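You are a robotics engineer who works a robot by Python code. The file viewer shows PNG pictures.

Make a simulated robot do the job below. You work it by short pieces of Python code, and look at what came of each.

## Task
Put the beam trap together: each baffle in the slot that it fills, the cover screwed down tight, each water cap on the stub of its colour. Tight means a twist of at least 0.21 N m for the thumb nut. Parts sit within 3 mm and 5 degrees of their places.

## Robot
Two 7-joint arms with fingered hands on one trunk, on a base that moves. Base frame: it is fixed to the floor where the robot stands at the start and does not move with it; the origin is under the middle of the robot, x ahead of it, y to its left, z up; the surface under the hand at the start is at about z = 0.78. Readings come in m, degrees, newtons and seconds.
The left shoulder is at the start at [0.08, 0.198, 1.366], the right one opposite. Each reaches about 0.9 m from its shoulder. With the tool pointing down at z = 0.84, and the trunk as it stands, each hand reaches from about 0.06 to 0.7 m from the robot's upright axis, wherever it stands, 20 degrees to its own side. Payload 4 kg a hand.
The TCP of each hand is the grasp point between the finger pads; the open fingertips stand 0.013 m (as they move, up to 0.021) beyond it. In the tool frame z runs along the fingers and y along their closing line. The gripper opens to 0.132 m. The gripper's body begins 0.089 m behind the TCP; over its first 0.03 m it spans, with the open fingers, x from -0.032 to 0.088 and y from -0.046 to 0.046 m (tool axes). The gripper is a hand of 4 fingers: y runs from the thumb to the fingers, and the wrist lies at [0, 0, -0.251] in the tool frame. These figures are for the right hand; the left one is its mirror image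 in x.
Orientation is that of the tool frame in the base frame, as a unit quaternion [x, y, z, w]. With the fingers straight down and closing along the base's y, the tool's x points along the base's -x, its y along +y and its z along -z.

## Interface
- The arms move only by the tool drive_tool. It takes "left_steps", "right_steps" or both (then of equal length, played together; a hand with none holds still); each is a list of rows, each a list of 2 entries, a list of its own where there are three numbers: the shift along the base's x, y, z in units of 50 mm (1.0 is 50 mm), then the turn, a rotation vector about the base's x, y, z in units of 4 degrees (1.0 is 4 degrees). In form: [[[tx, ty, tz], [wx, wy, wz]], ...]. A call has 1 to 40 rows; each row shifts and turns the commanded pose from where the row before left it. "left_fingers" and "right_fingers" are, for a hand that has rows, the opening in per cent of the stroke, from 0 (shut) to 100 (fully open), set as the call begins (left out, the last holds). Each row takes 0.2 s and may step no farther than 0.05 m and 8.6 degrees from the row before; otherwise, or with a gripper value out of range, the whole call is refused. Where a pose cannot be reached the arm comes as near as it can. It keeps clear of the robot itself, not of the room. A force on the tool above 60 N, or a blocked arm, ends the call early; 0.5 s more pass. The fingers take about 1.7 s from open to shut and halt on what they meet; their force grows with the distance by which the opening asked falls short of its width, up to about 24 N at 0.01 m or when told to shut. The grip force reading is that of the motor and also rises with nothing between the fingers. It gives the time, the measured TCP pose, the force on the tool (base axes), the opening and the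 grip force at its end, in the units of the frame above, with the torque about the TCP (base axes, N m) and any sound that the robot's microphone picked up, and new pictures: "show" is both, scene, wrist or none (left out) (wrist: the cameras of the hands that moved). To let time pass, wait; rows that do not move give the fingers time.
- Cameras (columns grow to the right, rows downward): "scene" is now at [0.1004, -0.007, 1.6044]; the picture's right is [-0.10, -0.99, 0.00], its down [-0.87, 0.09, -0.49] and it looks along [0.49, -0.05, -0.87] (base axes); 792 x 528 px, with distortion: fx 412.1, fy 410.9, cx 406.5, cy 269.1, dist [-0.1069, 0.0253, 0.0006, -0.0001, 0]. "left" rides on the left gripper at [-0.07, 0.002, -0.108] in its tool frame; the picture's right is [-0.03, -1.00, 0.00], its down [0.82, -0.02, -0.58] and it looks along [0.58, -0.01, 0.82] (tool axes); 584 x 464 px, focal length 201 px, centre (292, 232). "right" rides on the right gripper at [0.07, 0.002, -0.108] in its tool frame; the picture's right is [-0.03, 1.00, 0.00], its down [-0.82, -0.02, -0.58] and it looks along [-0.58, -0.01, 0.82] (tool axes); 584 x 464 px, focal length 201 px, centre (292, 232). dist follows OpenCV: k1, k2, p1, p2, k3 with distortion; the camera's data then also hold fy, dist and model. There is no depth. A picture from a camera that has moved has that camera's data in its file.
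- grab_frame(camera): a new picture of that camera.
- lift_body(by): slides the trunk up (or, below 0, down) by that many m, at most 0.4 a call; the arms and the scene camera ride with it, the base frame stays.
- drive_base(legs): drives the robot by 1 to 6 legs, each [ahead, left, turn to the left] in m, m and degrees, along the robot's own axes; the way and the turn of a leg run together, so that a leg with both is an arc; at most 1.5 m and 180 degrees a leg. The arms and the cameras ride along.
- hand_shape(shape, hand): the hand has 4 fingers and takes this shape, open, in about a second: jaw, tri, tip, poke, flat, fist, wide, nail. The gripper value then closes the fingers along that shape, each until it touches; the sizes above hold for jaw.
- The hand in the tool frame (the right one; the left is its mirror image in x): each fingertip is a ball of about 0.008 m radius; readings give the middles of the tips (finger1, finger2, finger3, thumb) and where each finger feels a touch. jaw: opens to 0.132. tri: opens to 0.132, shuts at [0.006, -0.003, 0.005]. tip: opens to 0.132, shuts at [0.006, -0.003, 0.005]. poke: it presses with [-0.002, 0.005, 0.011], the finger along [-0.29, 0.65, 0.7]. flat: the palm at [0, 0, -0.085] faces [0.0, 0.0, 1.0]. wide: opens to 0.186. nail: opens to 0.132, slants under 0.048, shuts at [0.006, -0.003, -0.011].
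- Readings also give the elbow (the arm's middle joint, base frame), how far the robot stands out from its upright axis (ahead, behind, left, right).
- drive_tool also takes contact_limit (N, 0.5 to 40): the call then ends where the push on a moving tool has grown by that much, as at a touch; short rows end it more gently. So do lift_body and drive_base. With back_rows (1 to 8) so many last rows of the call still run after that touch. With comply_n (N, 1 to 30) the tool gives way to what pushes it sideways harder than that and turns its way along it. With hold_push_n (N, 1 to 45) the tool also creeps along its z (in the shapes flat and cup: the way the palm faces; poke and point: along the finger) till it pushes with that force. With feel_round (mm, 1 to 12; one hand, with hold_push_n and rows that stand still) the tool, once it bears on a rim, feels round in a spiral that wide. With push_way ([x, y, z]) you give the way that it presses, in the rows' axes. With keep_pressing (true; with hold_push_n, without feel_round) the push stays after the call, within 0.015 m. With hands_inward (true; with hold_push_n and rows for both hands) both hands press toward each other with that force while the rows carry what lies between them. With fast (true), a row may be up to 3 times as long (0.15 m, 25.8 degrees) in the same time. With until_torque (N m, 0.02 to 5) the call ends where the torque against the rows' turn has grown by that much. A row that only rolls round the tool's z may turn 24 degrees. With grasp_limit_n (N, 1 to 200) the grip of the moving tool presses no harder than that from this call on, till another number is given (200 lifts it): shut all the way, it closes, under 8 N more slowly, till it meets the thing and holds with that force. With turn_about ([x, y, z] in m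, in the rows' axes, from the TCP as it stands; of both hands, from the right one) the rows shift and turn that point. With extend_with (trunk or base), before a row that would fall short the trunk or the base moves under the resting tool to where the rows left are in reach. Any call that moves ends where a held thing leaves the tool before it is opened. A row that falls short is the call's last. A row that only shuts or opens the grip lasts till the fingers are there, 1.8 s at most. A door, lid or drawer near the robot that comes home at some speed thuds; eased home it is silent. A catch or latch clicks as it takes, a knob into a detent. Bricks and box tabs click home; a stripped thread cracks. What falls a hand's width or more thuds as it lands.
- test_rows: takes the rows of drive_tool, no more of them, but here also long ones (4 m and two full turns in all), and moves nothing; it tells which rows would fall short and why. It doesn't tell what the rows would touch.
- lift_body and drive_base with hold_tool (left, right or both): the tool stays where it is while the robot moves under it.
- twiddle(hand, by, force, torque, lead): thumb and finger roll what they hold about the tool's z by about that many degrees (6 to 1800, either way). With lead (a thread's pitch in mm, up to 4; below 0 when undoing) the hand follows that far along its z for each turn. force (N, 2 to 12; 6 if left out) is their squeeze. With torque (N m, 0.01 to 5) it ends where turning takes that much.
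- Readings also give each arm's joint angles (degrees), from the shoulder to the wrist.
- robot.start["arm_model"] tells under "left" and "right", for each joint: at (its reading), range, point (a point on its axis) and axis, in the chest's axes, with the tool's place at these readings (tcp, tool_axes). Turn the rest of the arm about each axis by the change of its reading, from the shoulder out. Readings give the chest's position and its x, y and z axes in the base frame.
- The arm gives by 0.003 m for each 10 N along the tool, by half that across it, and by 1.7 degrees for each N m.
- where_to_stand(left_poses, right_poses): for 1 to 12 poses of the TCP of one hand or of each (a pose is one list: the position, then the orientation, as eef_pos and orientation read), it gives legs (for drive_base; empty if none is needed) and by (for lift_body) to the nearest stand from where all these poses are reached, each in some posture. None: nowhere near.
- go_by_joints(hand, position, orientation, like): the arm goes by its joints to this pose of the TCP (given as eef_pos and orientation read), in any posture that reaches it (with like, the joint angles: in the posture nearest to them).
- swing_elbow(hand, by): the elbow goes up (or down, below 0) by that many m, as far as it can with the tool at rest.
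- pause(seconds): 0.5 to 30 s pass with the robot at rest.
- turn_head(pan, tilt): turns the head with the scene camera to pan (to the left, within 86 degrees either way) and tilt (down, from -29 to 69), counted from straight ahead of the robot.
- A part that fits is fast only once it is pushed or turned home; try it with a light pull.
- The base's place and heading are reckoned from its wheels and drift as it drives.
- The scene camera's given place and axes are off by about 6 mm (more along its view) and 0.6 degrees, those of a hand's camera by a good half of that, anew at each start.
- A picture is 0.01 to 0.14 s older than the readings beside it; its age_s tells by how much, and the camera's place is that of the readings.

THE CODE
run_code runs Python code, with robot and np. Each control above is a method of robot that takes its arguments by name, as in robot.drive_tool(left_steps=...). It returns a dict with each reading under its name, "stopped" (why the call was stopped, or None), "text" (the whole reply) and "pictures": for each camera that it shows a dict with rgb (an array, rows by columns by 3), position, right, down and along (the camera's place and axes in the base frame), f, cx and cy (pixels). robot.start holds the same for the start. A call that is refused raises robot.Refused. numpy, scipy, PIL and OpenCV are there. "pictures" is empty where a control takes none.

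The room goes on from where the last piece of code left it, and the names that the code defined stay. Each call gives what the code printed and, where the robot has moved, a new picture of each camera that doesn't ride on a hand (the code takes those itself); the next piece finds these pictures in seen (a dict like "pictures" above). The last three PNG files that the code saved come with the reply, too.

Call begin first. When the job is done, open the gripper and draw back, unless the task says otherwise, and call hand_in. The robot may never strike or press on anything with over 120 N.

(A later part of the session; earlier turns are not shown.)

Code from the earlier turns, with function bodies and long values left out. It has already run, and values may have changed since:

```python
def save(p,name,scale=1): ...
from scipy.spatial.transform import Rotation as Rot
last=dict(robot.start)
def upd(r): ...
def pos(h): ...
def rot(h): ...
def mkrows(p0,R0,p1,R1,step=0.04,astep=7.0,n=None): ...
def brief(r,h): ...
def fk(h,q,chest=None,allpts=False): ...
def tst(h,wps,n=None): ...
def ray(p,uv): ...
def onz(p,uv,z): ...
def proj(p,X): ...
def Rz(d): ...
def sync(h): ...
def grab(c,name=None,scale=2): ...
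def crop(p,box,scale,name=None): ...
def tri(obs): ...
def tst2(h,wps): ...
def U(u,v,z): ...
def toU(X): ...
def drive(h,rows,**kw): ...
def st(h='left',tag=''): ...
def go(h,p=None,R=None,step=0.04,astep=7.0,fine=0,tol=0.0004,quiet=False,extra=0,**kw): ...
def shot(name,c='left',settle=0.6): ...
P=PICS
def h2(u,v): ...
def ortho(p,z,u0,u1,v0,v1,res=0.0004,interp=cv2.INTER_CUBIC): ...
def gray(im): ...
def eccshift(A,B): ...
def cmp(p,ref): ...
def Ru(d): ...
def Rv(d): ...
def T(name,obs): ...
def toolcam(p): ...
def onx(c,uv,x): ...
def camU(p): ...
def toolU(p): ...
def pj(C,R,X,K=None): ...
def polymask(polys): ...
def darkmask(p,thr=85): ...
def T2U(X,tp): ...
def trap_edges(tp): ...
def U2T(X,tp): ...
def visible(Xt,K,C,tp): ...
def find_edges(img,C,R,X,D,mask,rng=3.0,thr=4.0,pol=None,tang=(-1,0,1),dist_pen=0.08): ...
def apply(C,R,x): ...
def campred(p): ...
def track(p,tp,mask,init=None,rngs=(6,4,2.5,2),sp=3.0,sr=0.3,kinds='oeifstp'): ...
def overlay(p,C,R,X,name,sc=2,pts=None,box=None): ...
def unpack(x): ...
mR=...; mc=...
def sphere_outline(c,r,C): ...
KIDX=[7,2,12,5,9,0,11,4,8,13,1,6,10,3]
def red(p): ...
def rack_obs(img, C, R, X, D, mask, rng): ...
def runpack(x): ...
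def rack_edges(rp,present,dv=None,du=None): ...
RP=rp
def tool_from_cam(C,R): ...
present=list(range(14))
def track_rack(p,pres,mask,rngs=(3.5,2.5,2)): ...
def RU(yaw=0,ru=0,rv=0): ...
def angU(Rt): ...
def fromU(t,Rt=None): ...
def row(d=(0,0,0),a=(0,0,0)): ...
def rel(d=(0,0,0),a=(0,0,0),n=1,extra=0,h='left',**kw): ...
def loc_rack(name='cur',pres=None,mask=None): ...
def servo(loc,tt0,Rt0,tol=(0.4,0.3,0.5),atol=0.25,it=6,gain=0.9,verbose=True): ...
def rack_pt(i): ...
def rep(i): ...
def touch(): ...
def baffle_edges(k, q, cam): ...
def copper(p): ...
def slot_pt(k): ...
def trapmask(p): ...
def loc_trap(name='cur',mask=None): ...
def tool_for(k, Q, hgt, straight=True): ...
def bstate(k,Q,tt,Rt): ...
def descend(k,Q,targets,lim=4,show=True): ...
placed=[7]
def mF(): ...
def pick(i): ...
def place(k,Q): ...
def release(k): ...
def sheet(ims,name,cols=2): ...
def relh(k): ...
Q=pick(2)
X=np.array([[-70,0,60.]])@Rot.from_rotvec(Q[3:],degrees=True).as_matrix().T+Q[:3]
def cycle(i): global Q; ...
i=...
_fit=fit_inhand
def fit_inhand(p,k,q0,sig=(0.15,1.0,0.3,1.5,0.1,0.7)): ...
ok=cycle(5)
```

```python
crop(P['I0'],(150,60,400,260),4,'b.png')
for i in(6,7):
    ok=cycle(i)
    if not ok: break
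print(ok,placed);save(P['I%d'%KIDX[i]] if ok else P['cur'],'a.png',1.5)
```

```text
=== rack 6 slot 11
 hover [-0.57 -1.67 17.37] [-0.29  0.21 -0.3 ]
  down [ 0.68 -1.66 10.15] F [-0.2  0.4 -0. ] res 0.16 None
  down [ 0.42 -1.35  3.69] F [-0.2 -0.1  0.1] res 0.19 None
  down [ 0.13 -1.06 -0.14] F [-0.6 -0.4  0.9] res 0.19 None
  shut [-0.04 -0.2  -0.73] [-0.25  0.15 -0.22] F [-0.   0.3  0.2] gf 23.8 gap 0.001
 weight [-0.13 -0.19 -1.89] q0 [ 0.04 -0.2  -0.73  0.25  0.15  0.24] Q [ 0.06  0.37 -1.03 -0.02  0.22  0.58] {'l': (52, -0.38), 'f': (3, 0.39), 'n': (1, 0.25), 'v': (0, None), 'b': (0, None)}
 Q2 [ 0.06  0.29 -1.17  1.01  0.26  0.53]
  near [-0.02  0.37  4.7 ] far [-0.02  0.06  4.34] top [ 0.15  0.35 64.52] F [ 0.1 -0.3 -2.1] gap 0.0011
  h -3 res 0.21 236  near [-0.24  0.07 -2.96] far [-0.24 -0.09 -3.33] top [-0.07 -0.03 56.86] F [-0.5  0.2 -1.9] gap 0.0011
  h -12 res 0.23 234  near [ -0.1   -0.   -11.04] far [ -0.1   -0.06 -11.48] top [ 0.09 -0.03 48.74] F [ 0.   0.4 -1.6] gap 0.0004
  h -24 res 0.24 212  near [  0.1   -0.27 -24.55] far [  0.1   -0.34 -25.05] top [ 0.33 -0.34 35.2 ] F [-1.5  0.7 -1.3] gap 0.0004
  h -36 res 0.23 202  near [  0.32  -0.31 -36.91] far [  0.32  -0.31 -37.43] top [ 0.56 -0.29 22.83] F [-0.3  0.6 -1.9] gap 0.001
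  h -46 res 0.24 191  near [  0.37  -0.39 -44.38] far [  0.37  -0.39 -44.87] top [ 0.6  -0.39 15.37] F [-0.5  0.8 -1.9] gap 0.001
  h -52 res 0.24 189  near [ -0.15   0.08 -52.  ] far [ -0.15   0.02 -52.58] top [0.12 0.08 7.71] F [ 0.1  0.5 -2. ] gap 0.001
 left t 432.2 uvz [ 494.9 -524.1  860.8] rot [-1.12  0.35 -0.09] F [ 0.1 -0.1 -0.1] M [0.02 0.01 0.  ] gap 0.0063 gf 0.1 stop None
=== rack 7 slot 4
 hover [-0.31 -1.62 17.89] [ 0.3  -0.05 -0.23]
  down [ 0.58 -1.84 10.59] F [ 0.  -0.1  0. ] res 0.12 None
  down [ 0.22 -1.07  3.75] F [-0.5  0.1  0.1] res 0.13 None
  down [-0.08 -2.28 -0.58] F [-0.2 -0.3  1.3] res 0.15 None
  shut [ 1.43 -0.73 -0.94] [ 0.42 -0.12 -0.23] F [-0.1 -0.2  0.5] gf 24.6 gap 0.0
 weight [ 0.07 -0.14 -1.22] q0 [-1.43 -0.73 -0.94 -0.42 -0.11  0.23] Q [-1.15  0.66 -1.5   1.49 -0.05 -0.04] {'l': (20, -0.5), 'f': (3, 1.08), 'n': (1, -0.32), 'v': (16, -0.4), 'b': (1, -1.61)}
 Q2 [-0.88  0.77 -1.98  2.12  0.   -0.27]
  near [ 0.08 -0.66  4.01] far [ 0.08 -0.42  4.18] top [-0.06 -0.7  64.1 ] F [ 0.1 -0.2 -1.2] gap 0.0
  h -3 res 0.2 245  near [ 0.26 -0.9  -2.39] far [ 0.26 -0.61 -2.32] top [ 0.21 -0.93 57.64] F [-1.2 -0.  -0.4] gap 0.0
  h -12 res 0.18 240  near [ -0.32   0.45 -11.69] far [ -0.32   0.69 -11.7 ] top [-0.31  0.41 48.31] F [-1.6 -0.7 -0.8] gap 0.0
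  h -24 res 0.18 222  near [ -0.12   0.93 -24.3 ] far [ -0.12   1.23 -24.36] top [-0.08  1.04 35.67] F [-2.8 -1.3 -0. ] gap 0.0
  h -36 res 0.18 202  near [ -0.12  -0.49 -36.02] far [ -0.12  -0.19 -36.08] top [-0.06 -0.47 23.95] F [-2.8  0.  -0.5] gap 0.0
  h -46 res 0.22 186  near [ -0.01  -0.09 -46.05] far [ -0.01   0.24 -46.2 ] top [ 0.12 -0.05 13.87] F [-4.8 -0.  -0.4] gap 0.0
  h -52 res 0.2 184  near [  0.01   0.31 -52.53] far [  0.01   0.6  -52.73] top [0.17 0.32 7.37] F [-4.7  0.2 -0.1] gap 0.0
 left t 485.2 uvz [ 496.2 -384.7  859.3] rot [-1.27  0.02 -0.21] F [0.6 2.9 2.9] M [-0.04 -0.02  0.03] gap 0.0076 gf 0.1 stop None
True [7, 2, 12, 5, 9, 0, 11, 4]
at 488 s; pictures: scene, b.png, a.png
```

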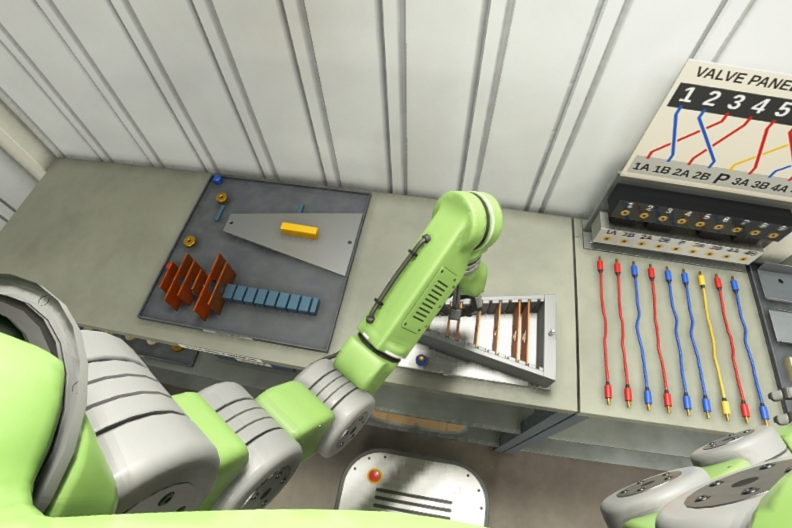

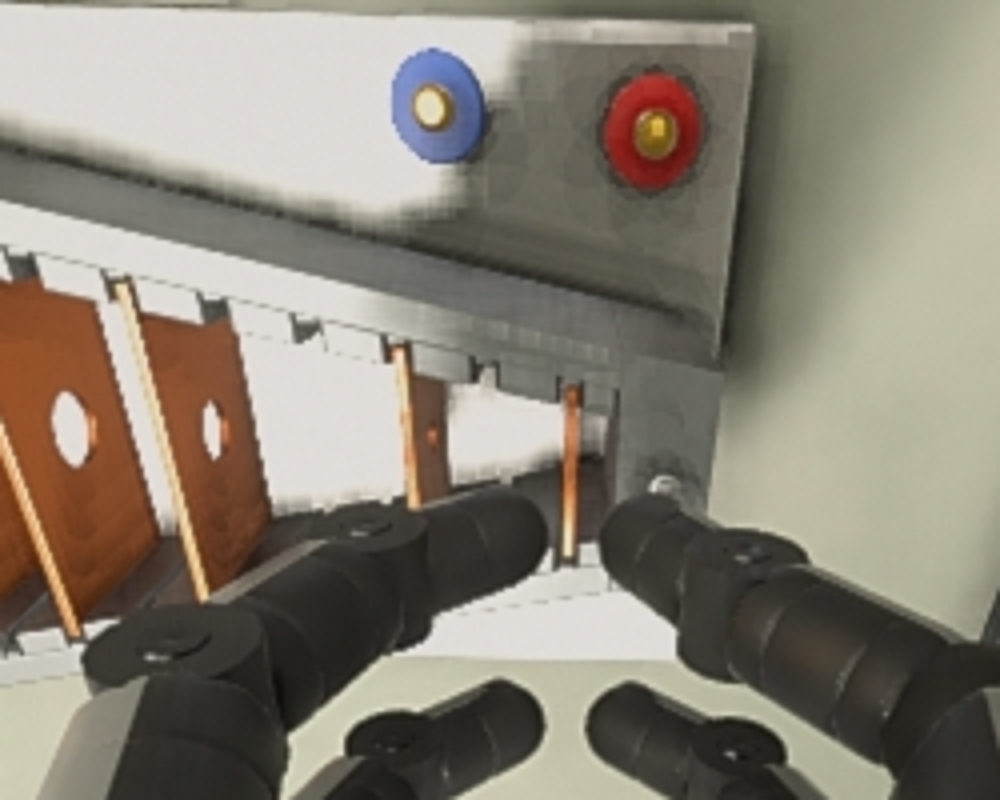

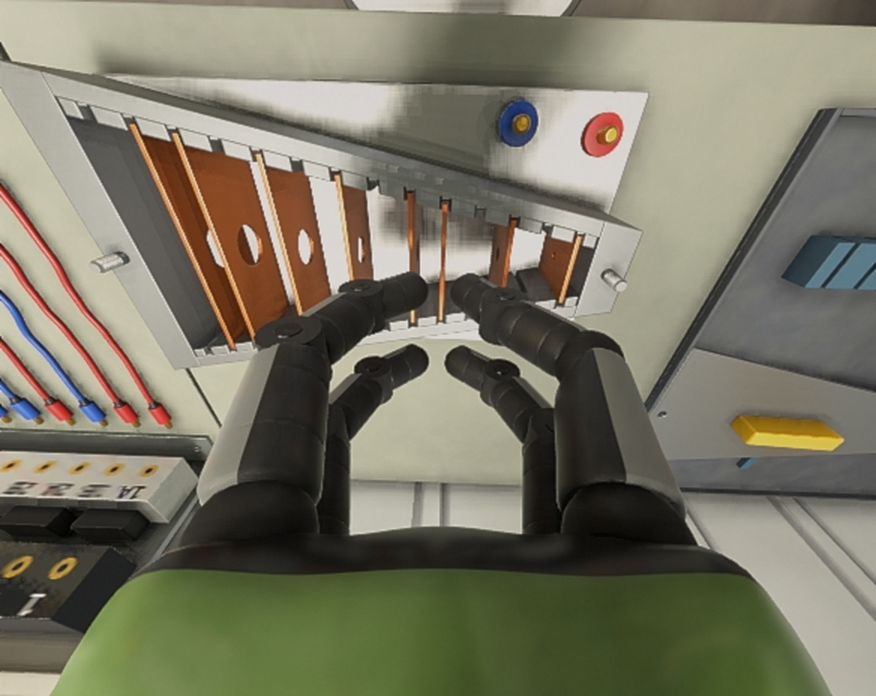

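```python
def fit_inhand(p,k,q0,sig=(0.4,1.0,0.4,1.5,0.12,0.7)): return _fit(p,k,q0,sig)
def descend(k,Q,targets,lim=4):
    tt,Rt,t=loc_trap();bias=np.zeros(3)
    for hgt in targets:
        t0,R0=tool_for(k,Q,hgt);e=t0+bias-tt;e[:2]=np.clip(e[:2]*0.7,-1.2,1.2)
        r=rel(e,n=max(1,int(abs(e[2])/2.5)),contact_limit=lim)
        tt,Rt,t=loc_trap();print('  h',hgt,'res',round(t['res'],2),t['N'],end='');W=bstate(k,Q,tt,Rt)
        F=mF()
        for a in(0,1):
            if abs(F[a])>1.2: bias[a]=np.clip((tt-t0)[a]+np.sign(F[a])*(0.5+0.12*abs(F[a])),-1.5,1.5)
        if r['stopped']: print('  STOP',r['stopped']);return False,W
    return True,W
def relh(k):
    if k in(0,1): return -45
    if k==13: return -46
    if k==3: return -48.5
    return -50.5
for i in(8,9):
    ok=cycle(i)
    if not ok: break
print(ok,placed);save(P['I%d'%KIDX[i]] if ok else P['cur'],'a.png',1.5)
```

```text
=== rack 8 slot 8
 hover [-0.04 -1.92 17.77] [ 0.16 -0.13 -0.49]
  down [ 0.65 -1.18  9.9 ] F [ 0.2  0.1 -0.2] res 0.13 None
  down [-0.63 -0.5   3.1 ] F [-0.   0.  -0.2] res 0.2 None
  down [-0.37 -1.81 -0.43] F [-0.3 -0.   0.3] res 0.19 None
  shut [-0.06 -0.54 -1.08] [ 0.16 -0.11 -0.45] F [-0.3  0.1 -0.2] gf 23.5 gap 0.0007
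 weight [-0.09 -0.06 -1.57] q0 [ 0.06 -0.54 -1.08 -0.16 -0.11  0.01] Q [ 0.53  0.75 -1.09  1.93 -0.01 -0.4 ] {'l': (39, -0.39), 'f': (3, 0.12), 'n': (1, 0.75), 'v': (16, -0.38), 'b': (1, -0.27)}
 Q2 [-0.01  0.56 -0.73  2.06  0.01 -0.68]
  near [ 0.3  -0.25  3.34] far [ 0.3  -0.08  3.68] top [ 0.11  0.06 63.51] F [-0.4 -0.1 -1.7] gap 0.0008
  h -3 res 0.19 237  near [ 0.94 -0.6  -2.08] far [ 0.94 -0.42 -1.98] top [ 0.88 -0.46 57.97] F [-0.3  0.1 -1.5] gap 0.0008
  h -12 res 0.29 239  near [ -0.15   0.51 -12.88] far [ -0.15   0.71 -12.63] top [-0.28  0.69 47.25] F [ 0.4  0.1 -1.2] gap 0.0008
  h -24 res 0.23 242  near [  0.72   0.18 -22.57] far [  0.72   0.38 -22.64] top [ 0.75  0.29 37.39] F [ 0.3 -0.1 -1.5] gap 0.0008
  h -36 res 0.16 240  near [ -0.39   0.03 -35.99] far [ -0.39   0.24 -36.06] top [-0.36  0.11 23.97] F [ 0.8 -0.1 -1.4] gap 0.0008
  h -46 res 0.17 241  near [  0.38  -0.67 -45.53] far [  0.38  -0.44 -45.58] top [ 0.41 -0.58 14.45] F [ 0.3  0.6 -1.7] gap 0.0009
  h -50.5 res 0.16 235  near [  0.07  -0.66 -50.82] far [  0.07  -0.43 -50.99] top [ 0.17 -0.58  9.1 ] F [-0.6  1.1 -1.5] gap 0.0009
 left t 532.6 uvz [ 493.7 -465.4  861. ] rot [-1.84  0.07 -0.89] F [-1.  -0.1  0.1] M [ 0.02 -0.02 -0.01] gap 0.0068 gf 0.1 stop None
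=== rack 9 slot 13
 hover [ 0.66 -1.4  17.81] [-0.   -0.   -0.52]
  down [ 1.02 -2.07 10.11] F [0.1 0.1 0.3] res 0.1 None
  down [-0.77 -1.29  2.72] F [-0.2 -0.   0.3] res 0.12 None
  down [-0.03 -1.22  0.1 ] F [-0.2 -0.   0.6] res 0.09 None
  shut [ 0.74  0.98 -1.77] [-0.05 -0.03 -0.49] F [-0.   0.1  0. ] gf 24.6 gap 0.0
 weight [-0.03 -0.29 -2.06] q0 [-0.73  0.99 -1.77  0.05 -0.03 -0.03] Q [-0.1   1.07 -1.09 -0.05 -0.07  0.24] {'l': (60, -0.31), 'f': (3, -0.15), 'n': (1, -0.95), 'v': (0, None), 'b': (0, None)}
 Q2 [ 0.08  0.88  0.13  1.2  -0.17  0.88]
  near [-0.08  0.3   3.87] far [-0.08 -0.13  4.11] top [-0.17 -0.11 63.99] F [ 0.   0.1 -1.9] gap 0.0
moved in hand
False [7, 2, 12, 5, 9, 0, 11, 4, 8]
at 572 s; pictures: scene, a.png
```

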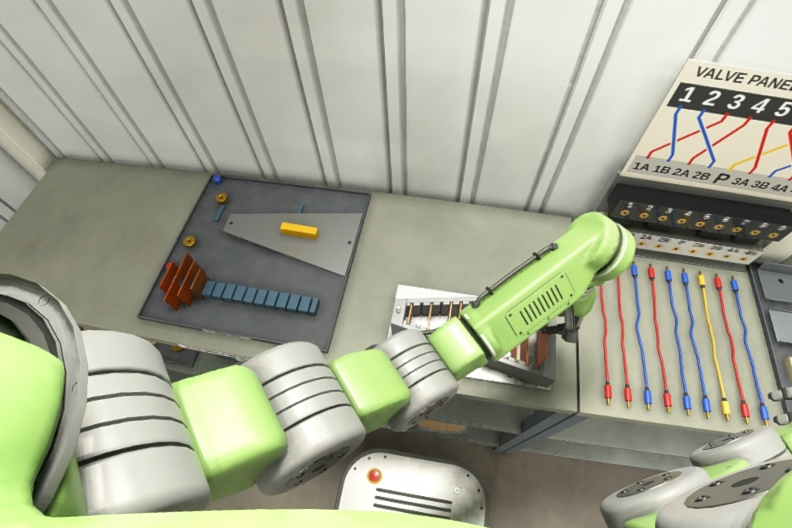

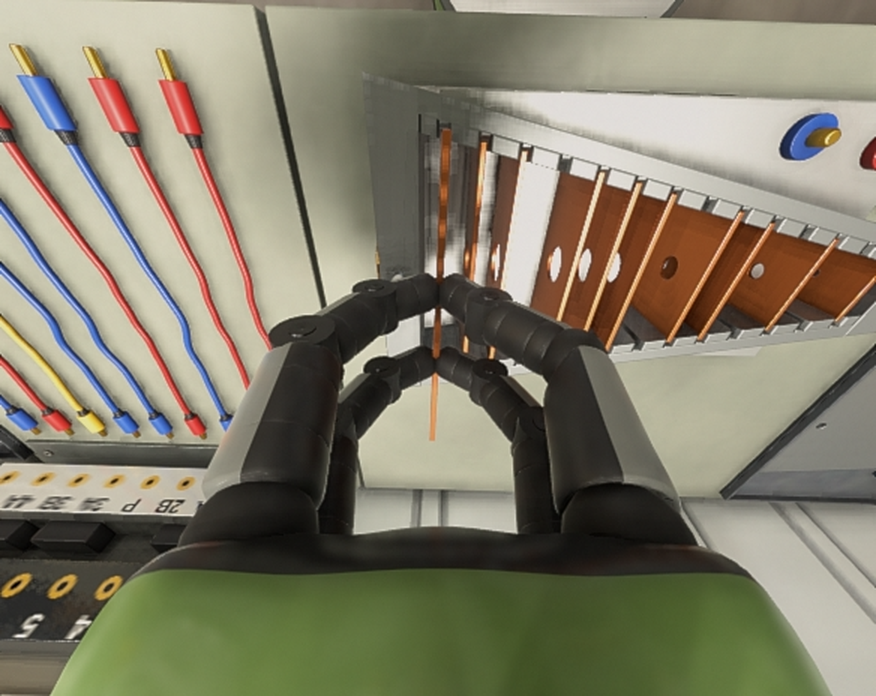

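```python
p2=shot('cur2')
sheet([np.vstack([np.asarray(crop(P[n],(282,72,312,102),10)),np.asarray(crop(P[n],(274,278,304,308),10))]) for n in('H9','cur','cur2')],'a.png',3)
print(fit_inhand(p2,13,Q),touch())
```

```text
(array([ 0.1079,  0.8806,  0.0892,  1.1875, -0.1608,  0.8807]), {'l': (58, -0.29), 'f': (3, -1.12), 'n': (1, -0.47), 'v': (0, None), 'b': (0, None)}) [[-0.0174, 0.0014, 0.0042], [0.0187, 0.0023, 0.004], [0.0184, -0.0014, 0.0038], [-0.0181, -0.0013, 0.0044]]
at 573 s; pictures: scene, a.png
```

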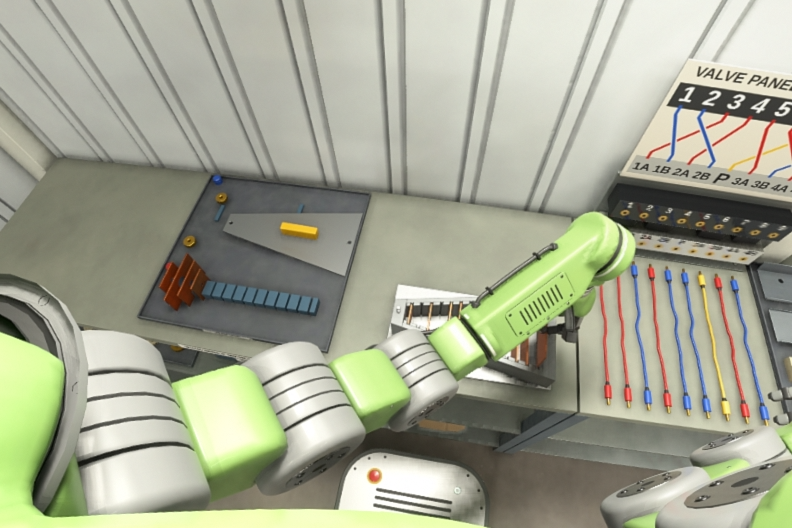

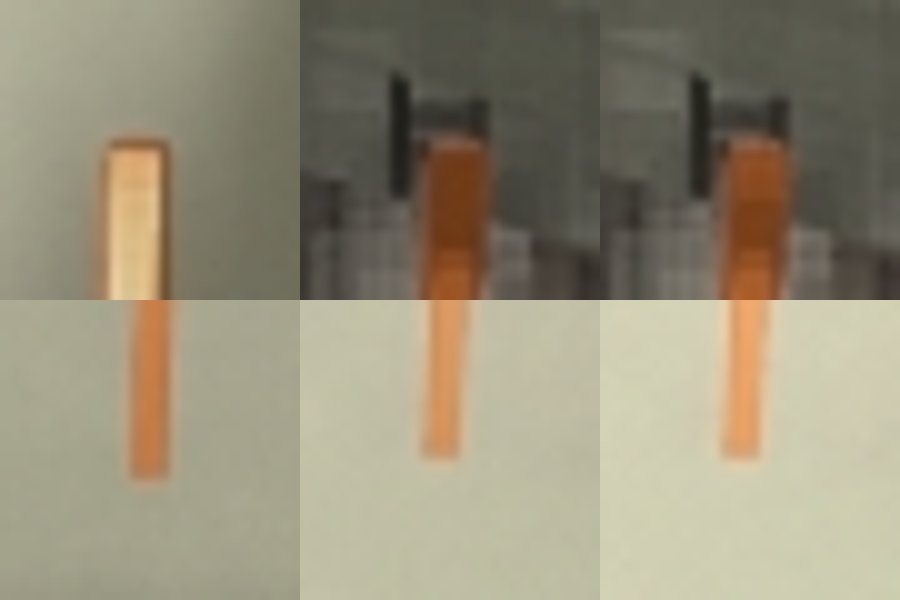

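```python
Q=np.array([0.1,0.88,0.6,1.1,-0.16,0.88]);k=13
tt,Rt=servo(loc_trap,*tool_for(k,Q,4),tol=(0.5,0.5,1.2))
ok,W=descend(k,Q,[-3,-12,-24,-36,-45.5],lim=3)
print(ok,touch());save(P['cur'],'a.png',1.5)
```

```text
servo 0 e [-0.05 -0.05  1.69] ea [-0.18  0.01  0.79] x [ 0.3  0.4 -0.3] res 0.22 203
  servo 1 e [-0.85 -0.64 -0.69] ea [ 0.22 -0.07 -0.18] x [0.1 0.5 0.3] res 0.23 212
  servo 2 e [ 0.18  0.38 -0.76] ea [ 0.27 -0.07 -0.23] x [-0.8  0.3 -0.3] res 0.23 200
  servo 3 e [ 1.68  0.23 -0.59] ea [-0.27 -0.17 -0.22] x [-0.1  0.6  0.4] res 0.23 208
  servo 4 e [-0.22 -0.82  0.1 ] ea [0.02 0.38 0.26] x [-0.   0.3 -0.2] res 0.24 203
  servo 5 e [-0.1   0.33  0.43] ea [ 0.1  -0.23 -0.2 ] x [-0.4  0.3  0.4] res 0.23 203
   >> stopped in row 2 (left hand): the force on the tool changed by as much as was asked; the commanded pose now lies on the row's line, as far along as the tool got
  h -3 res 0.25 202  near [-0.09 -0.22 -0.47] far [-0.09  0.23 -1.2 ] top [ 0.2   0.08 59.16] F [-1.3  0.1 -1.4] gap 0.0
  STOP stopped in row 2 (left hand): the force on the tool changed by as much as was asked; the commanded pose now lies on the row's line, as far along as the tool got
False [[-0.0174, 0.0023, 0.0042], [0.0181, 0.0022, 0.004], [0.0183, -0.0009, 0.0043], [-0.0175, -0.0018, 0.0054]]
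at 581 s; pictures: scene, a.png
```

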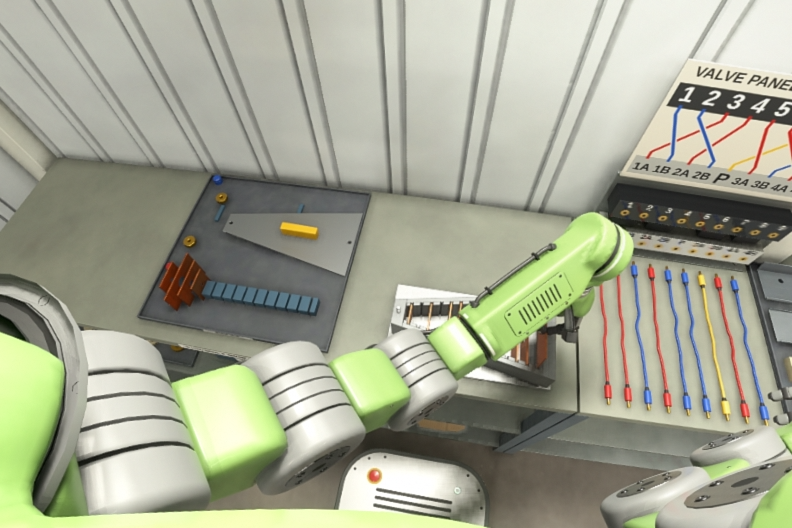

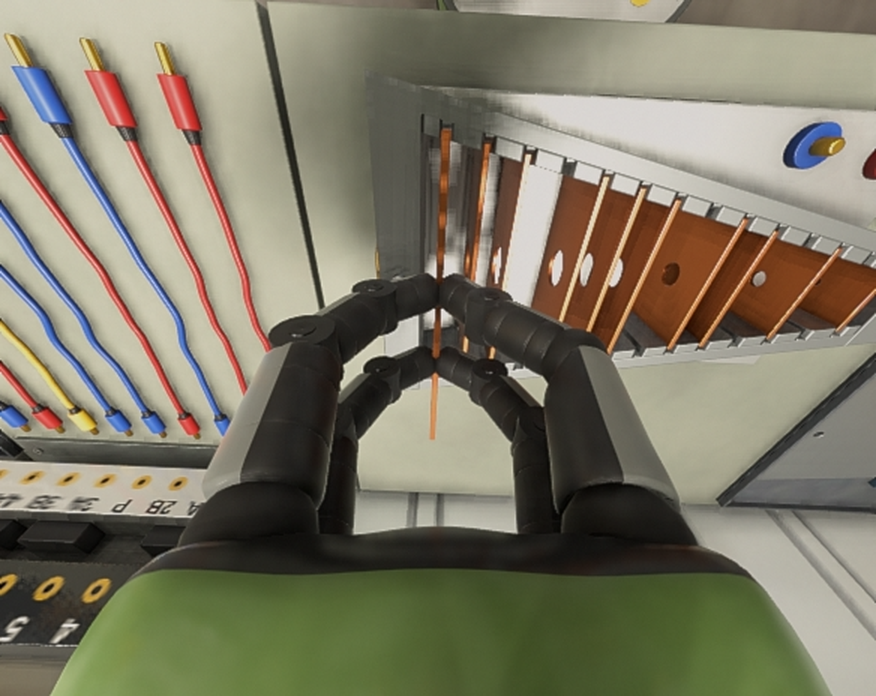

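```python
def steprep(d,k,lim=4):
    r=rel(d,contact_limit=lim);tt,Rt,t=loc_trap();W=bstate(k,Q,tt,Rt);print('     M',np.round(toU(last['left_moment']),2),'Q',np.round(_fit(P['cur'],k,Q)[0],2),r['stopped']);return W
print(np.round(_fit(P['cur'],k,Q)[0],2))
steprep((-0.7,0,-1),13);steprep((0,0,-2),13);steprep((0,0,-2),13);
```

```text
[ 0.21  0.91  1.73  1.13 -0.22  0.82]
  near [-0.93  0.19 -1.86] far [-0.93  0.58 -2.31] top [-0.75  0.42 57.91] F [ 0.   0.4 -2.1] gap 0.0
     M [ 0.01 -0.03 -0.05] Q [ 0.28  0.91  1.36  1.1  -0.18  0.76] None
  near [-0.48 -0.37 -3.55] far [-0.48  0.09 -3.94] top [-0.32 -0.09 56.26] F [-0.1  0.8 -2.3] gap 0.0
     M [ 0.02 -0.01 -0.02] Q [ 0.24  0.91  1.35  1.09 -0.18  0.84] None
  near [-0.66 -0.52 -5.11] far [-0.66 -0.11 -5.73] top [-0.41 -0.28 54.58] F [-0.   0.7 -2. ] gap 0.0
     M [ 0.1   0.02 -0.05] Q [ 0.26  0.93  1.37  1.1  -0.19  0.87] None
at 586 s; pictures: scene
```

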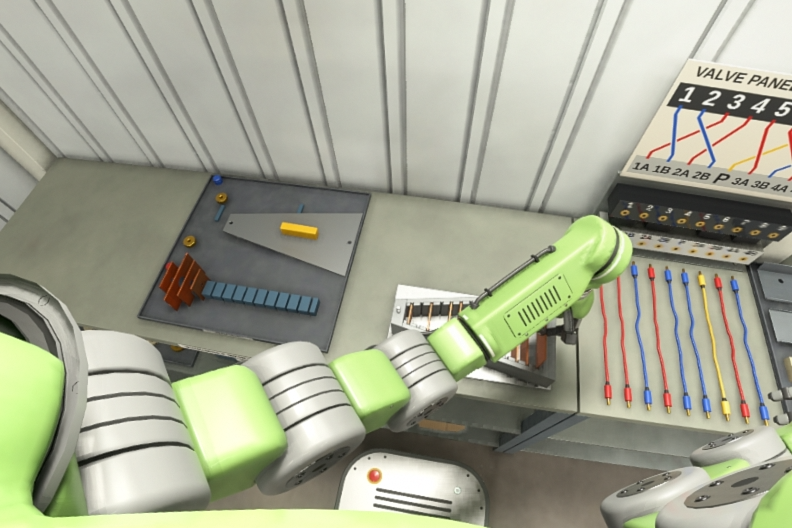

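```python
Q=np.array([0.4,0.9,1.3,1.1,-0.18,0.85])
ok,W=descend(13,Q,[-12,-24,-36,-46.5],lim=4)
if ok: release(13)
print(ok,placed);save(P['I13'] if ok else P['cur'],'a.png',1.5)
```

```text
h -12 res 0.26 197  near [  0.18  -0.53 -11.24] far [  0.18  -0.39 -12.36] top [ 0.64 -0.46 48.2 ] F [-2.2  0.9 -1.7] gap 0.0
  h -24 res 0.25 186  near [  0.16  -0.34 -23.79] far [  0.16  -0.04 -24.58] top [ 0.48 -0.12 35.82] F [ 0.5  1.2 -2.6] gap 0.0
  h -36 res 0.29 176  near [ -0.76   0.14 -35.74] far [ -0.76   0.55 -36.4 ] top [-0.49  0.44 23.93] F [ 0.2  0.4 -2.4] gap 0.0
  h -46.5 res 0.31 173  near [  0.56  -0.29 -46.38] far [  0.56   0.14 -47.42] top [ 0.98 -0.05 13.1 ] F [-2.9  0.5 -1.3] gap 0.0
 left t 594.7 uvz [ 494.  -565.3  867.8] rot [-1.25  0.13  0.49] F [-0.7  0.1 -0.5] M [ 0.    0.01 -0.01] gap 0.0077 gf 0.1 stop None
True [7, 2, 12, 5, 9, 0, 11, 4, 8, 13]
at 598 s; pictures: scene, a.png
```

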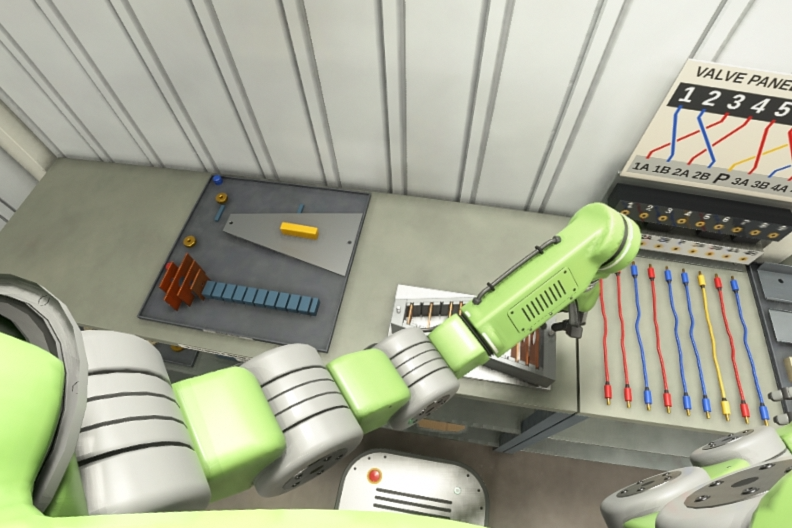

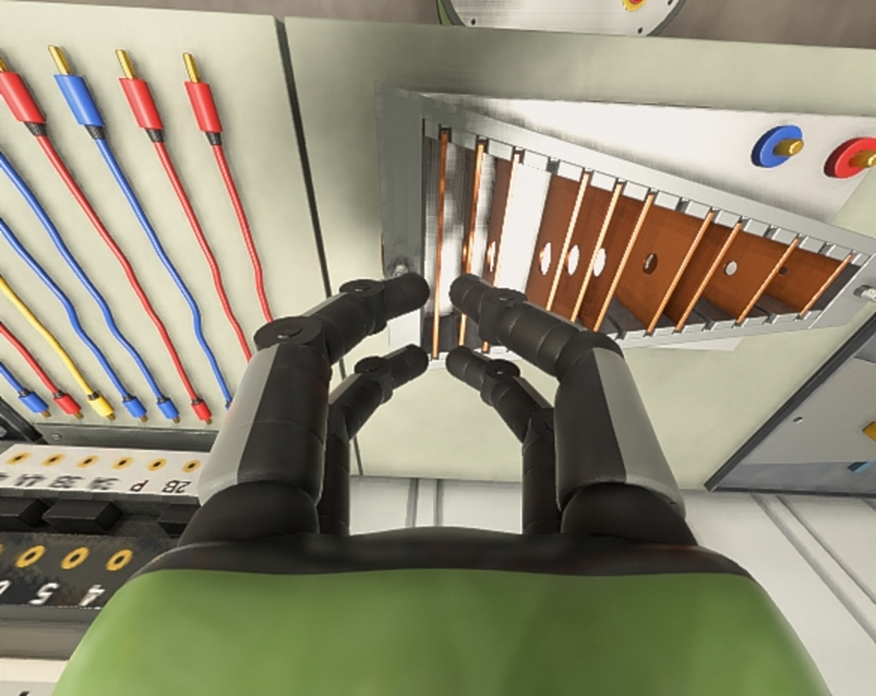

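```python
print(tst2('left',[fromU(rack_pt(13)+[0,0,75],RU(0)),fromU(rack_pt(13)+[0,0,-5],RU(0))]),last['chest position'])
for i in(10,11):
    ok=cycle(i)
    if not ok: break
print(ok,placed);save(P['I%d'%KIDX[i]] if ok else P['cur'],'a.png',1.5)
```

```text
8 every row is in reach [0.1364, -0.3492, 1.3837]
=== rack 10 slot 1
 hover [ 0.36 -1.19 18.79] [-0.13 -0.02 -0.53]
  down [ 1.65 -1.52  9.57] F [ 0.  -0.3 -0.1] res 0.08 None
  down [ 0.53 -2.11  3.03] F [ 0.5 -0.2 -0. ] res 0.11 None
  down [ 0.33 -1.75  0.38] F [-0.1 -0.1  0.8] res 0.07 None
  shut [ 0.82 -0.06  0.17] [-0.18 -0.03 -0.5 ] F [-0.  -0.1 -0. ] gf 23.8 gap 0.0
 weight [ 0.    0.   -0.95] q0 [-0.82 -0.05  0.17  0.18 -0.03 -0.04] Q [-0.17  0.57  0.03  0.41  0.02 -0.2 ] {'l': (10, -0.7), 'f': (3, 0.05), 'n': (1, 0.05), 'v': (16, -0.36), 'b': (1, -1.3)}
 Q2 [ 0.14  0.65  0.33  0.7   0.04 -0.3 ]
  near [-0.23 -0.02  4.55] far [-0.23 -0.07  4.37] top [-0.02 -0.14 64.46] F [ 0.2  0.2 -1. ] gap 0.0
  h -3 res 0.26 189  near [-1.71  1.36 -2.32] far [-1.71  1.23 -2.35] top [-1.68  1.27 57.66] F [ 0.2 -0.7 -0.1] gap 0.0
  h -12 res 0.22 164  near [ -0.31   0.02 -12.35] far [ -0.31  -0.06 -12.48] top [-0.16 -0.1  47.58] F [ 0.  -0.3 -0.8] gap 0.0
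  h -24 res 0.28 164  near [ -0.83  -0.43 -23.84] far [ -0.83  -0.49 -24.  ] top [-0.64 -0.57 36.08] F [-0.1  0.  -0.8] gap 0.0
  h -36 res 0.2 144  near [ -0.67  -0.24 -36.56] far [ -0.67  -0.32 -36.62] top [-0.59 -0.32 23.41] F [ 1.  -0.2 -0.6] gap 0.0
  h -45 res 0.19 129  near [ -0.49   0.17 -44.41] far [ -0.49  -0.05 -44.39] top [-0.51  0.11 15.6 ] F [ 1.3 -2.2  0.7] gap 0.0
 left t 636.9 uvz [ 495.5 -322.7  868.9] rot [-0.43  0.28 -0.78] F [-0.6  0.5  0.2] M [-0.02  0.01  0.02] gap 0.0073 gf 0.2 stop None
=== rack 11 slot 6
 hover [ 0.28 -1.69 18.77] [-0.2  -0.07 -0.39]
  down [-0.96 -2.33  7.87] F [ 0.5  0.4 -0. ] res 0.18 None
  down [ 0.16 -1.39  2.94] F [-0.2  0.1  0.3] res 0.19 None
   >> stopped in row 1 (left hand): the force on the tool changed by as much as was asked; the commanded pose now lies on the row's line, as far along as the tool got
  down [ 0.03 -0.42  0.38] F [-0.1 -1.4  1. ] res 0.16 stopped in row 1 (left hand): the force on the tool changed by as much as was asked; the commanded pose now lies on the row's line, as far along as the tool got
False [7, 2, 12, 5, 9, 0, 11, 4, 8, 13, 1]
at 653 s; pictures: scene, a.png
```

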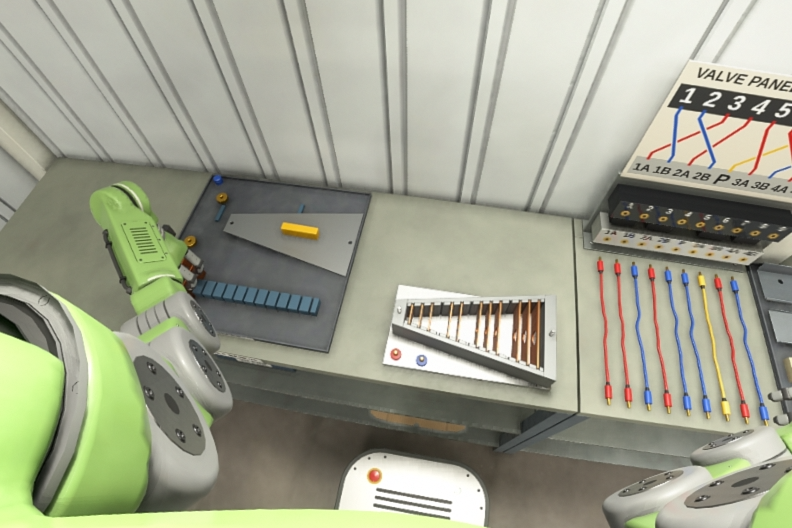

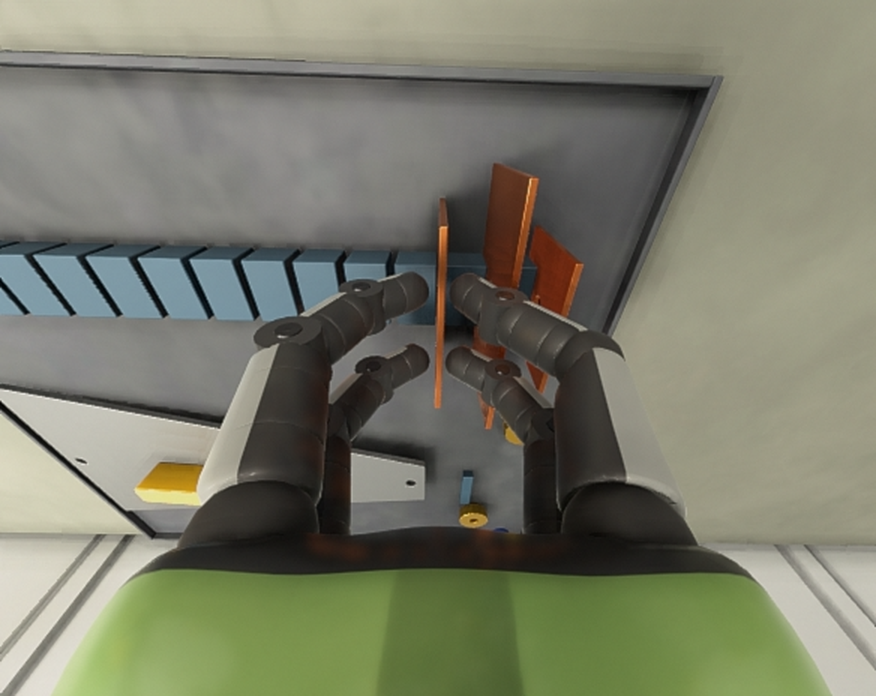

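```python
def pick_finish(i):
    k=KIDX[i];R0=RU(RP['yaw']);c=rack_pt(i)
    tt,Rt,t=loc_rack()
    e=c-tt;rel((0,e[1]*0.7,-0.7),extra=2,fingers=0)
    tt,Rt,t=loc_rack();print('  shut',np.round(tt-c,2),np.round(angU(Rt),2),'F',np.round(mF(),1),'gf',last['left_gripper_force'],'gap',last['left_finger_gap'])
    q0=np.r_[Rt.T@(c-tt),Rot.from_matrix(Rt.T@R0).as_rotvec(degrees=True)]
    r=rel((0,0,10),n=4,contact_limit=8)
    if r['stopped']: print('STOP',r['stopped']);return None
    rel((0,0,25),n=5);rel((0,0,70),n=4)
    present.remove(i)
    go('left',*fromU([497,-200,950],RU(-0.5)),step=0.025,quiet=True)
    p=shot('H%d'%i);Q,info=fit_inhand(p,k,q0);print(' weight',np.round(mF(),2),'q0',np.round(q0,2),'Q',np.round(Q,2),info)
    return Q
Q=pick_finish(11)
ok=Q is not None and abs(Q[2])<2 and place(6,Q)
if ok: ok=cycle(12)
print(ok,placed);save(P['I10'] if ok else P['cur'],'a.png',1.5)
```

```text
shut [-0.94  0.42  0.52] [-0.16 -0.02 -0.44] F [ 0.3  0.4 -0. ] gf 23.7 gap 0.0
 weight [ 0.    0.35 -1.12] q0 [ 0.94  0.41  0.53  0.16 -0.02  0.01] Q [ 1.2   0.46  0.1   0.94  0.04 -0.23] {'l': (30, -0.49), 'f': (3, 0.33), 'n': (1, 0.3), 'v': (16, -0.28), 'b': (1, 0.21)}
 Q2 [ 1.24  0.4  -0.05  0.7   0.03 -0.26]
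  near [0.16 0.39 4.17] far [0.16 0.24 4.13] top [ 0.19  0.18 64.15] F [ 0.1 -0.  -1.4] gap 0.0
  h -3 res 0.21 240  near [ 0.73  0.21 -3.17] far [ 0.73 -0.04 -3.23] top [ 0.77  0.03 56.8 ] F [ 0.1 -0.1 -1.4] gap 0.0
  h -12 res 0.19 230  near [  0.5   -0.84 -11.96] far [  0.5   -0.97 -11.96] top [ 0.51 -1.05 48.04] F [-0.   0.8 -1.5] gap 0.0
  h -24 res 0.18 220  near [  0.5    0.61 -22.4 ] far [  0.5    0.47 -22.41] top [ 0.5   0.44 37.59] F [ 0.  -0.2 -1.3] gap 0.0
  h -36 res 0.18 230  near [ -0.06  -0.15 -36.93] far [ -0.06  -0.34 -36.87] top [-0.1  -0.37 23.1 ] F [ 0.9 -0.1 -1.3] gap 0.0
  h -46 res 0.15 221  near [ -0.05   0.44 -46.18] far [ -0.05   0.25 -46.18] top [-0.05  0.25 13.82] F [ 0.5  0.1 -1.5] gap 0.0
  h -50.5 res 0.15 227  near [  0.06  -0.35 -50.67] far [  0.06  -0.52 -50.64] top [ 0.04 -0.58  9.35] F [ 0.4  2.6 -0.8] gap 0.0
 left t 683.5 uvz [ 494.2 -427.2  863. ] rot [-0.8   0.08 -0.89] F [ 0.4  0.  -0.2] M [0.   0.   0.02] gap 0.0085 gf 0.1 stop None
=== rack 12 slot 10
 hover [-0.07 -1.51 17.92] [-0.17 -0.17 -0.53]
  down [-0.86  0.06  9.94] F [ 0.2 -0.1 -0.2] res 0.18 None
  down [-0.42 -2.29  2.08] F [ 0.2  0.5 -0.1] res 0.2 None
  down [ 0.23 -1.46 -0.21] F [-0.3 -0.3  0.6] res 0.18 None
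  shut [-0.17  0.84  0.02] [-0.17 -0.15 -0.47] F [-0.2  0.3 -0.2] gf 24.2 gap 0.0009
 weight [ 0.22  0.33 -1.92] q0 [ 0.17  0.84  0.02  0.17 -0.15 -0.01] Q [ 0.38  0.68  0.38  0.14 -0.1  -0.28] {'l': (46, -0.47), 'f': (0, None), 'n': (1, 1.77), 'v': (16, -0.42), 'b': (1, 0.18)}
 Q2 [-0.09  0.55  1.32 -0.31 -0.11 -0.06]
  near [ 0.32 -0.5   4.27] far [0.32 0.   4.08] top [ 0.41 -0.27 64.18] F [ 0.6  0.  -2. ] gap 0.0016
   >> stopped in row 2 (left hand): the force on the tool changed by as much as was asked; the commanded pose now lies on the row's line, as far along as the tool got
  h -3 res 0.27 223  near [ 0.96 -1.28  0.39] far [ 0.96 -0.76  0.16] top [ 1.07 -1.18 60.28] F [-0.1  0.3 -1.8] gap 0.0017
  STOP stopped in row 2 (left hand): the force on the tool changed by as much as was asked; the commanded pose now lies on the row's line, as far along as the tool got
False [7, 2, 12, 5, 9, 0, 11, 4, 8, 13, 1, 6]
at 723 s; pictures: scene, a.png
```

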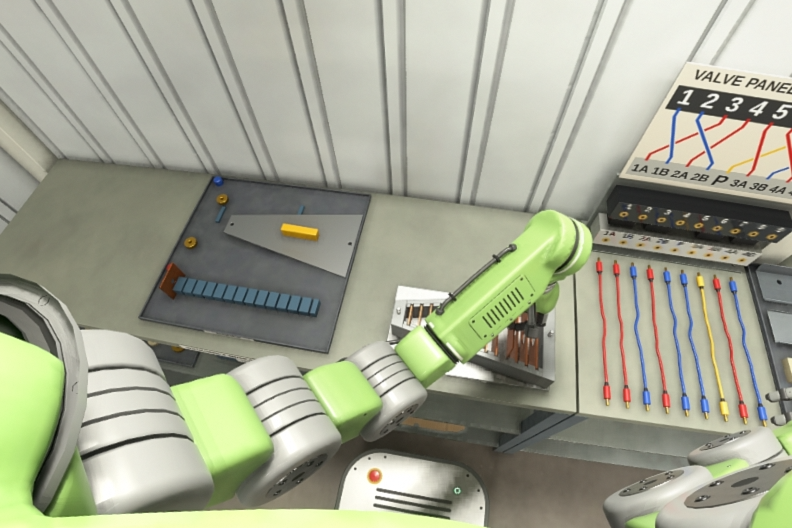

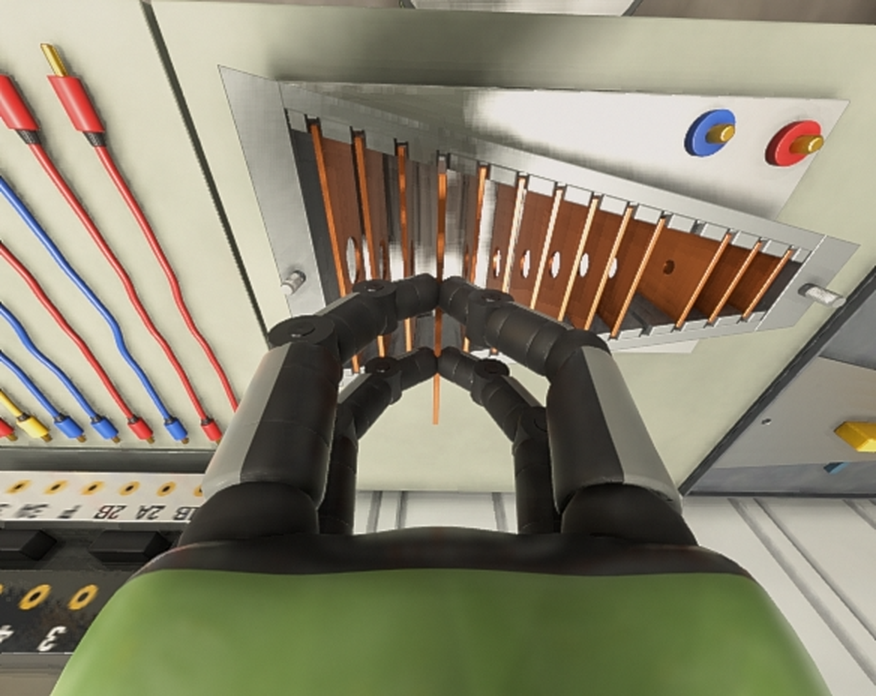

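```python
Qn,info=_fit(P['cur'],10,Q,(0.7,1.0,2.0,1.5,0.3,0.7));print(Qn,info,touch())
X=baffle_edges(10,Qn,mc)[0]
sheet([np.vstack([overlay(P[n],mc,mR,X,None,10,box=(275,90,315,130)),overlay(P[n],mc,mR,X,None,10,box=(272,265,312,295))]) for n in('H12','hov10','cur')],'a.png',3)
```

```text
[ 0.3596  0.4204  3.6977 -0.1415  0.0499 -0.1527] {'l': (46, -0.25), 'f': (3, 0.02), 'n': (1, 0.15), 'v': (16, -0.04), 'b': (1, -0.01)} [[-0.0179, 0.001, 0.0043], [0.0184, 0.0011, 0.004], [0.0183, -0.0023, 0.0044], [-0.0171, -0.0012, 0.0036]]
at 723 s; pictures: a.png
```

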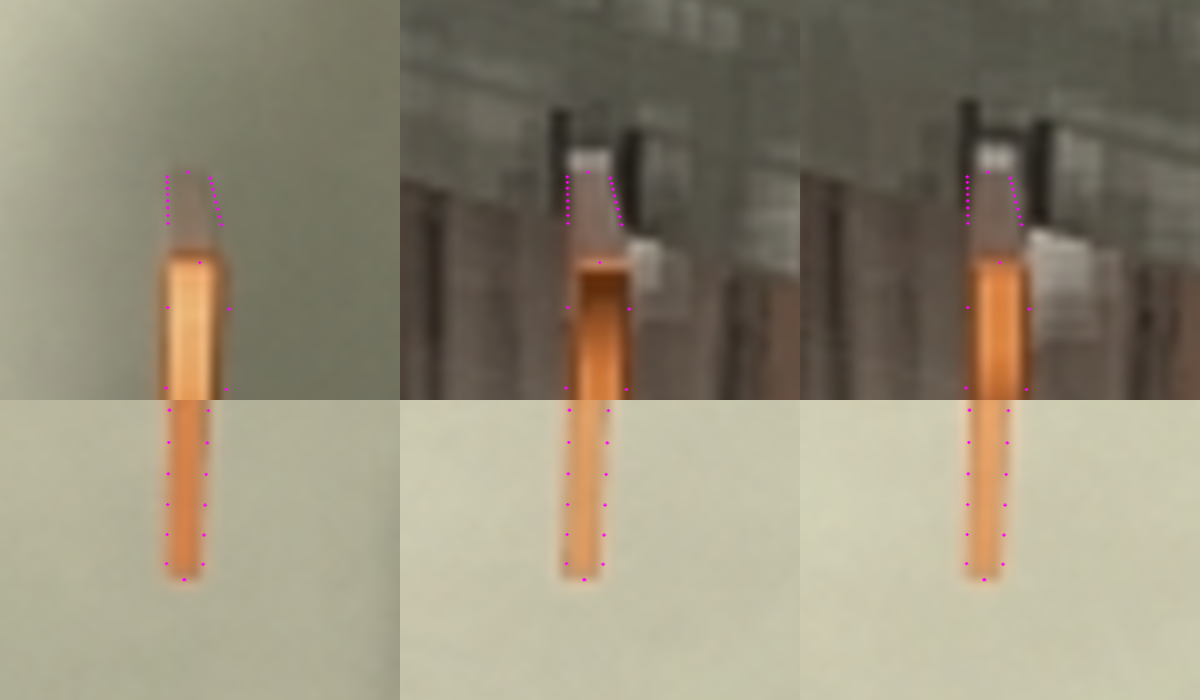

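```python
Q=Qn.copy()
steprep((-0.6,0.9,-1.5),10)
ok,W=descend(10,Q,[-12,-24,-36,-46,-53],lim=4)
if ok: release(10)
print(ok,placed);save(P['I10'] if ok else P['cur'],'a.png',1.5)
```

```text
near [ 0.77 -0.36 -5.4 ] far [ 0.77 -0.09 -5.41] top [ 0.77 -0.04 54.6 ] F [ 0.   0.3 -1.9] gap 0.0017
     M [ 0.01  0.02 -0.01] Q [ 0.12  0.45  3.65  0.86  0.1  -0.09] None
  h -12 res 0.28 216  near [ -0.32  -0.99 -11.42] far [ -0.32  -0.75 -11.29] top [-0.38 -0.72 48.64] F [ 0.5  0.3 -1.6] gap 0.0017
  h -24 res 0.22 211  near [ -0.09   1.07 -23.75] far [ -0.1    1.38 -23.62] top [-0.16  1.53 36.32] F [ 1.  -1.1 -1.1] gap 0.0017
  h -36 res 0.22 197  near [ -0.22   0.79 -34.56] far [ -0.22   1.09 -34.51] top [-0.24  1.18 25.47] F [ 0.8  0.  -1.4] gap 0.0016
  h -46 res 0.18 191  near [  0.69  -0.7  -46.11] far [  0.69  -0.26 -46.04] top [ 0.66 -0.3  13.93] F [ 0.1  1.1 -1.8] gap 0.0016
  h -53 res 0.21 184  near [ -0.07  -0.7  -53.72] far [ -0.07  -0.29 -53.57] top [-0.14 -0.29  6.35] F [ 0.9  1.2 -1.4] gap 0.0016
 left t 734.4 uvz [ 493.2 -506.2  863.8] rot [-0.22  0.14 -0.55] F [-0.  -0.6  0.6] M [0.   0.01 0.01] gap 0.0078 gf 0.1 stop None
True [7, 2, 12, 5, 9, 0, 11, 4, 8, 13, 1, 6, 10]
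at 737 s; pictures: scene, a.png
```

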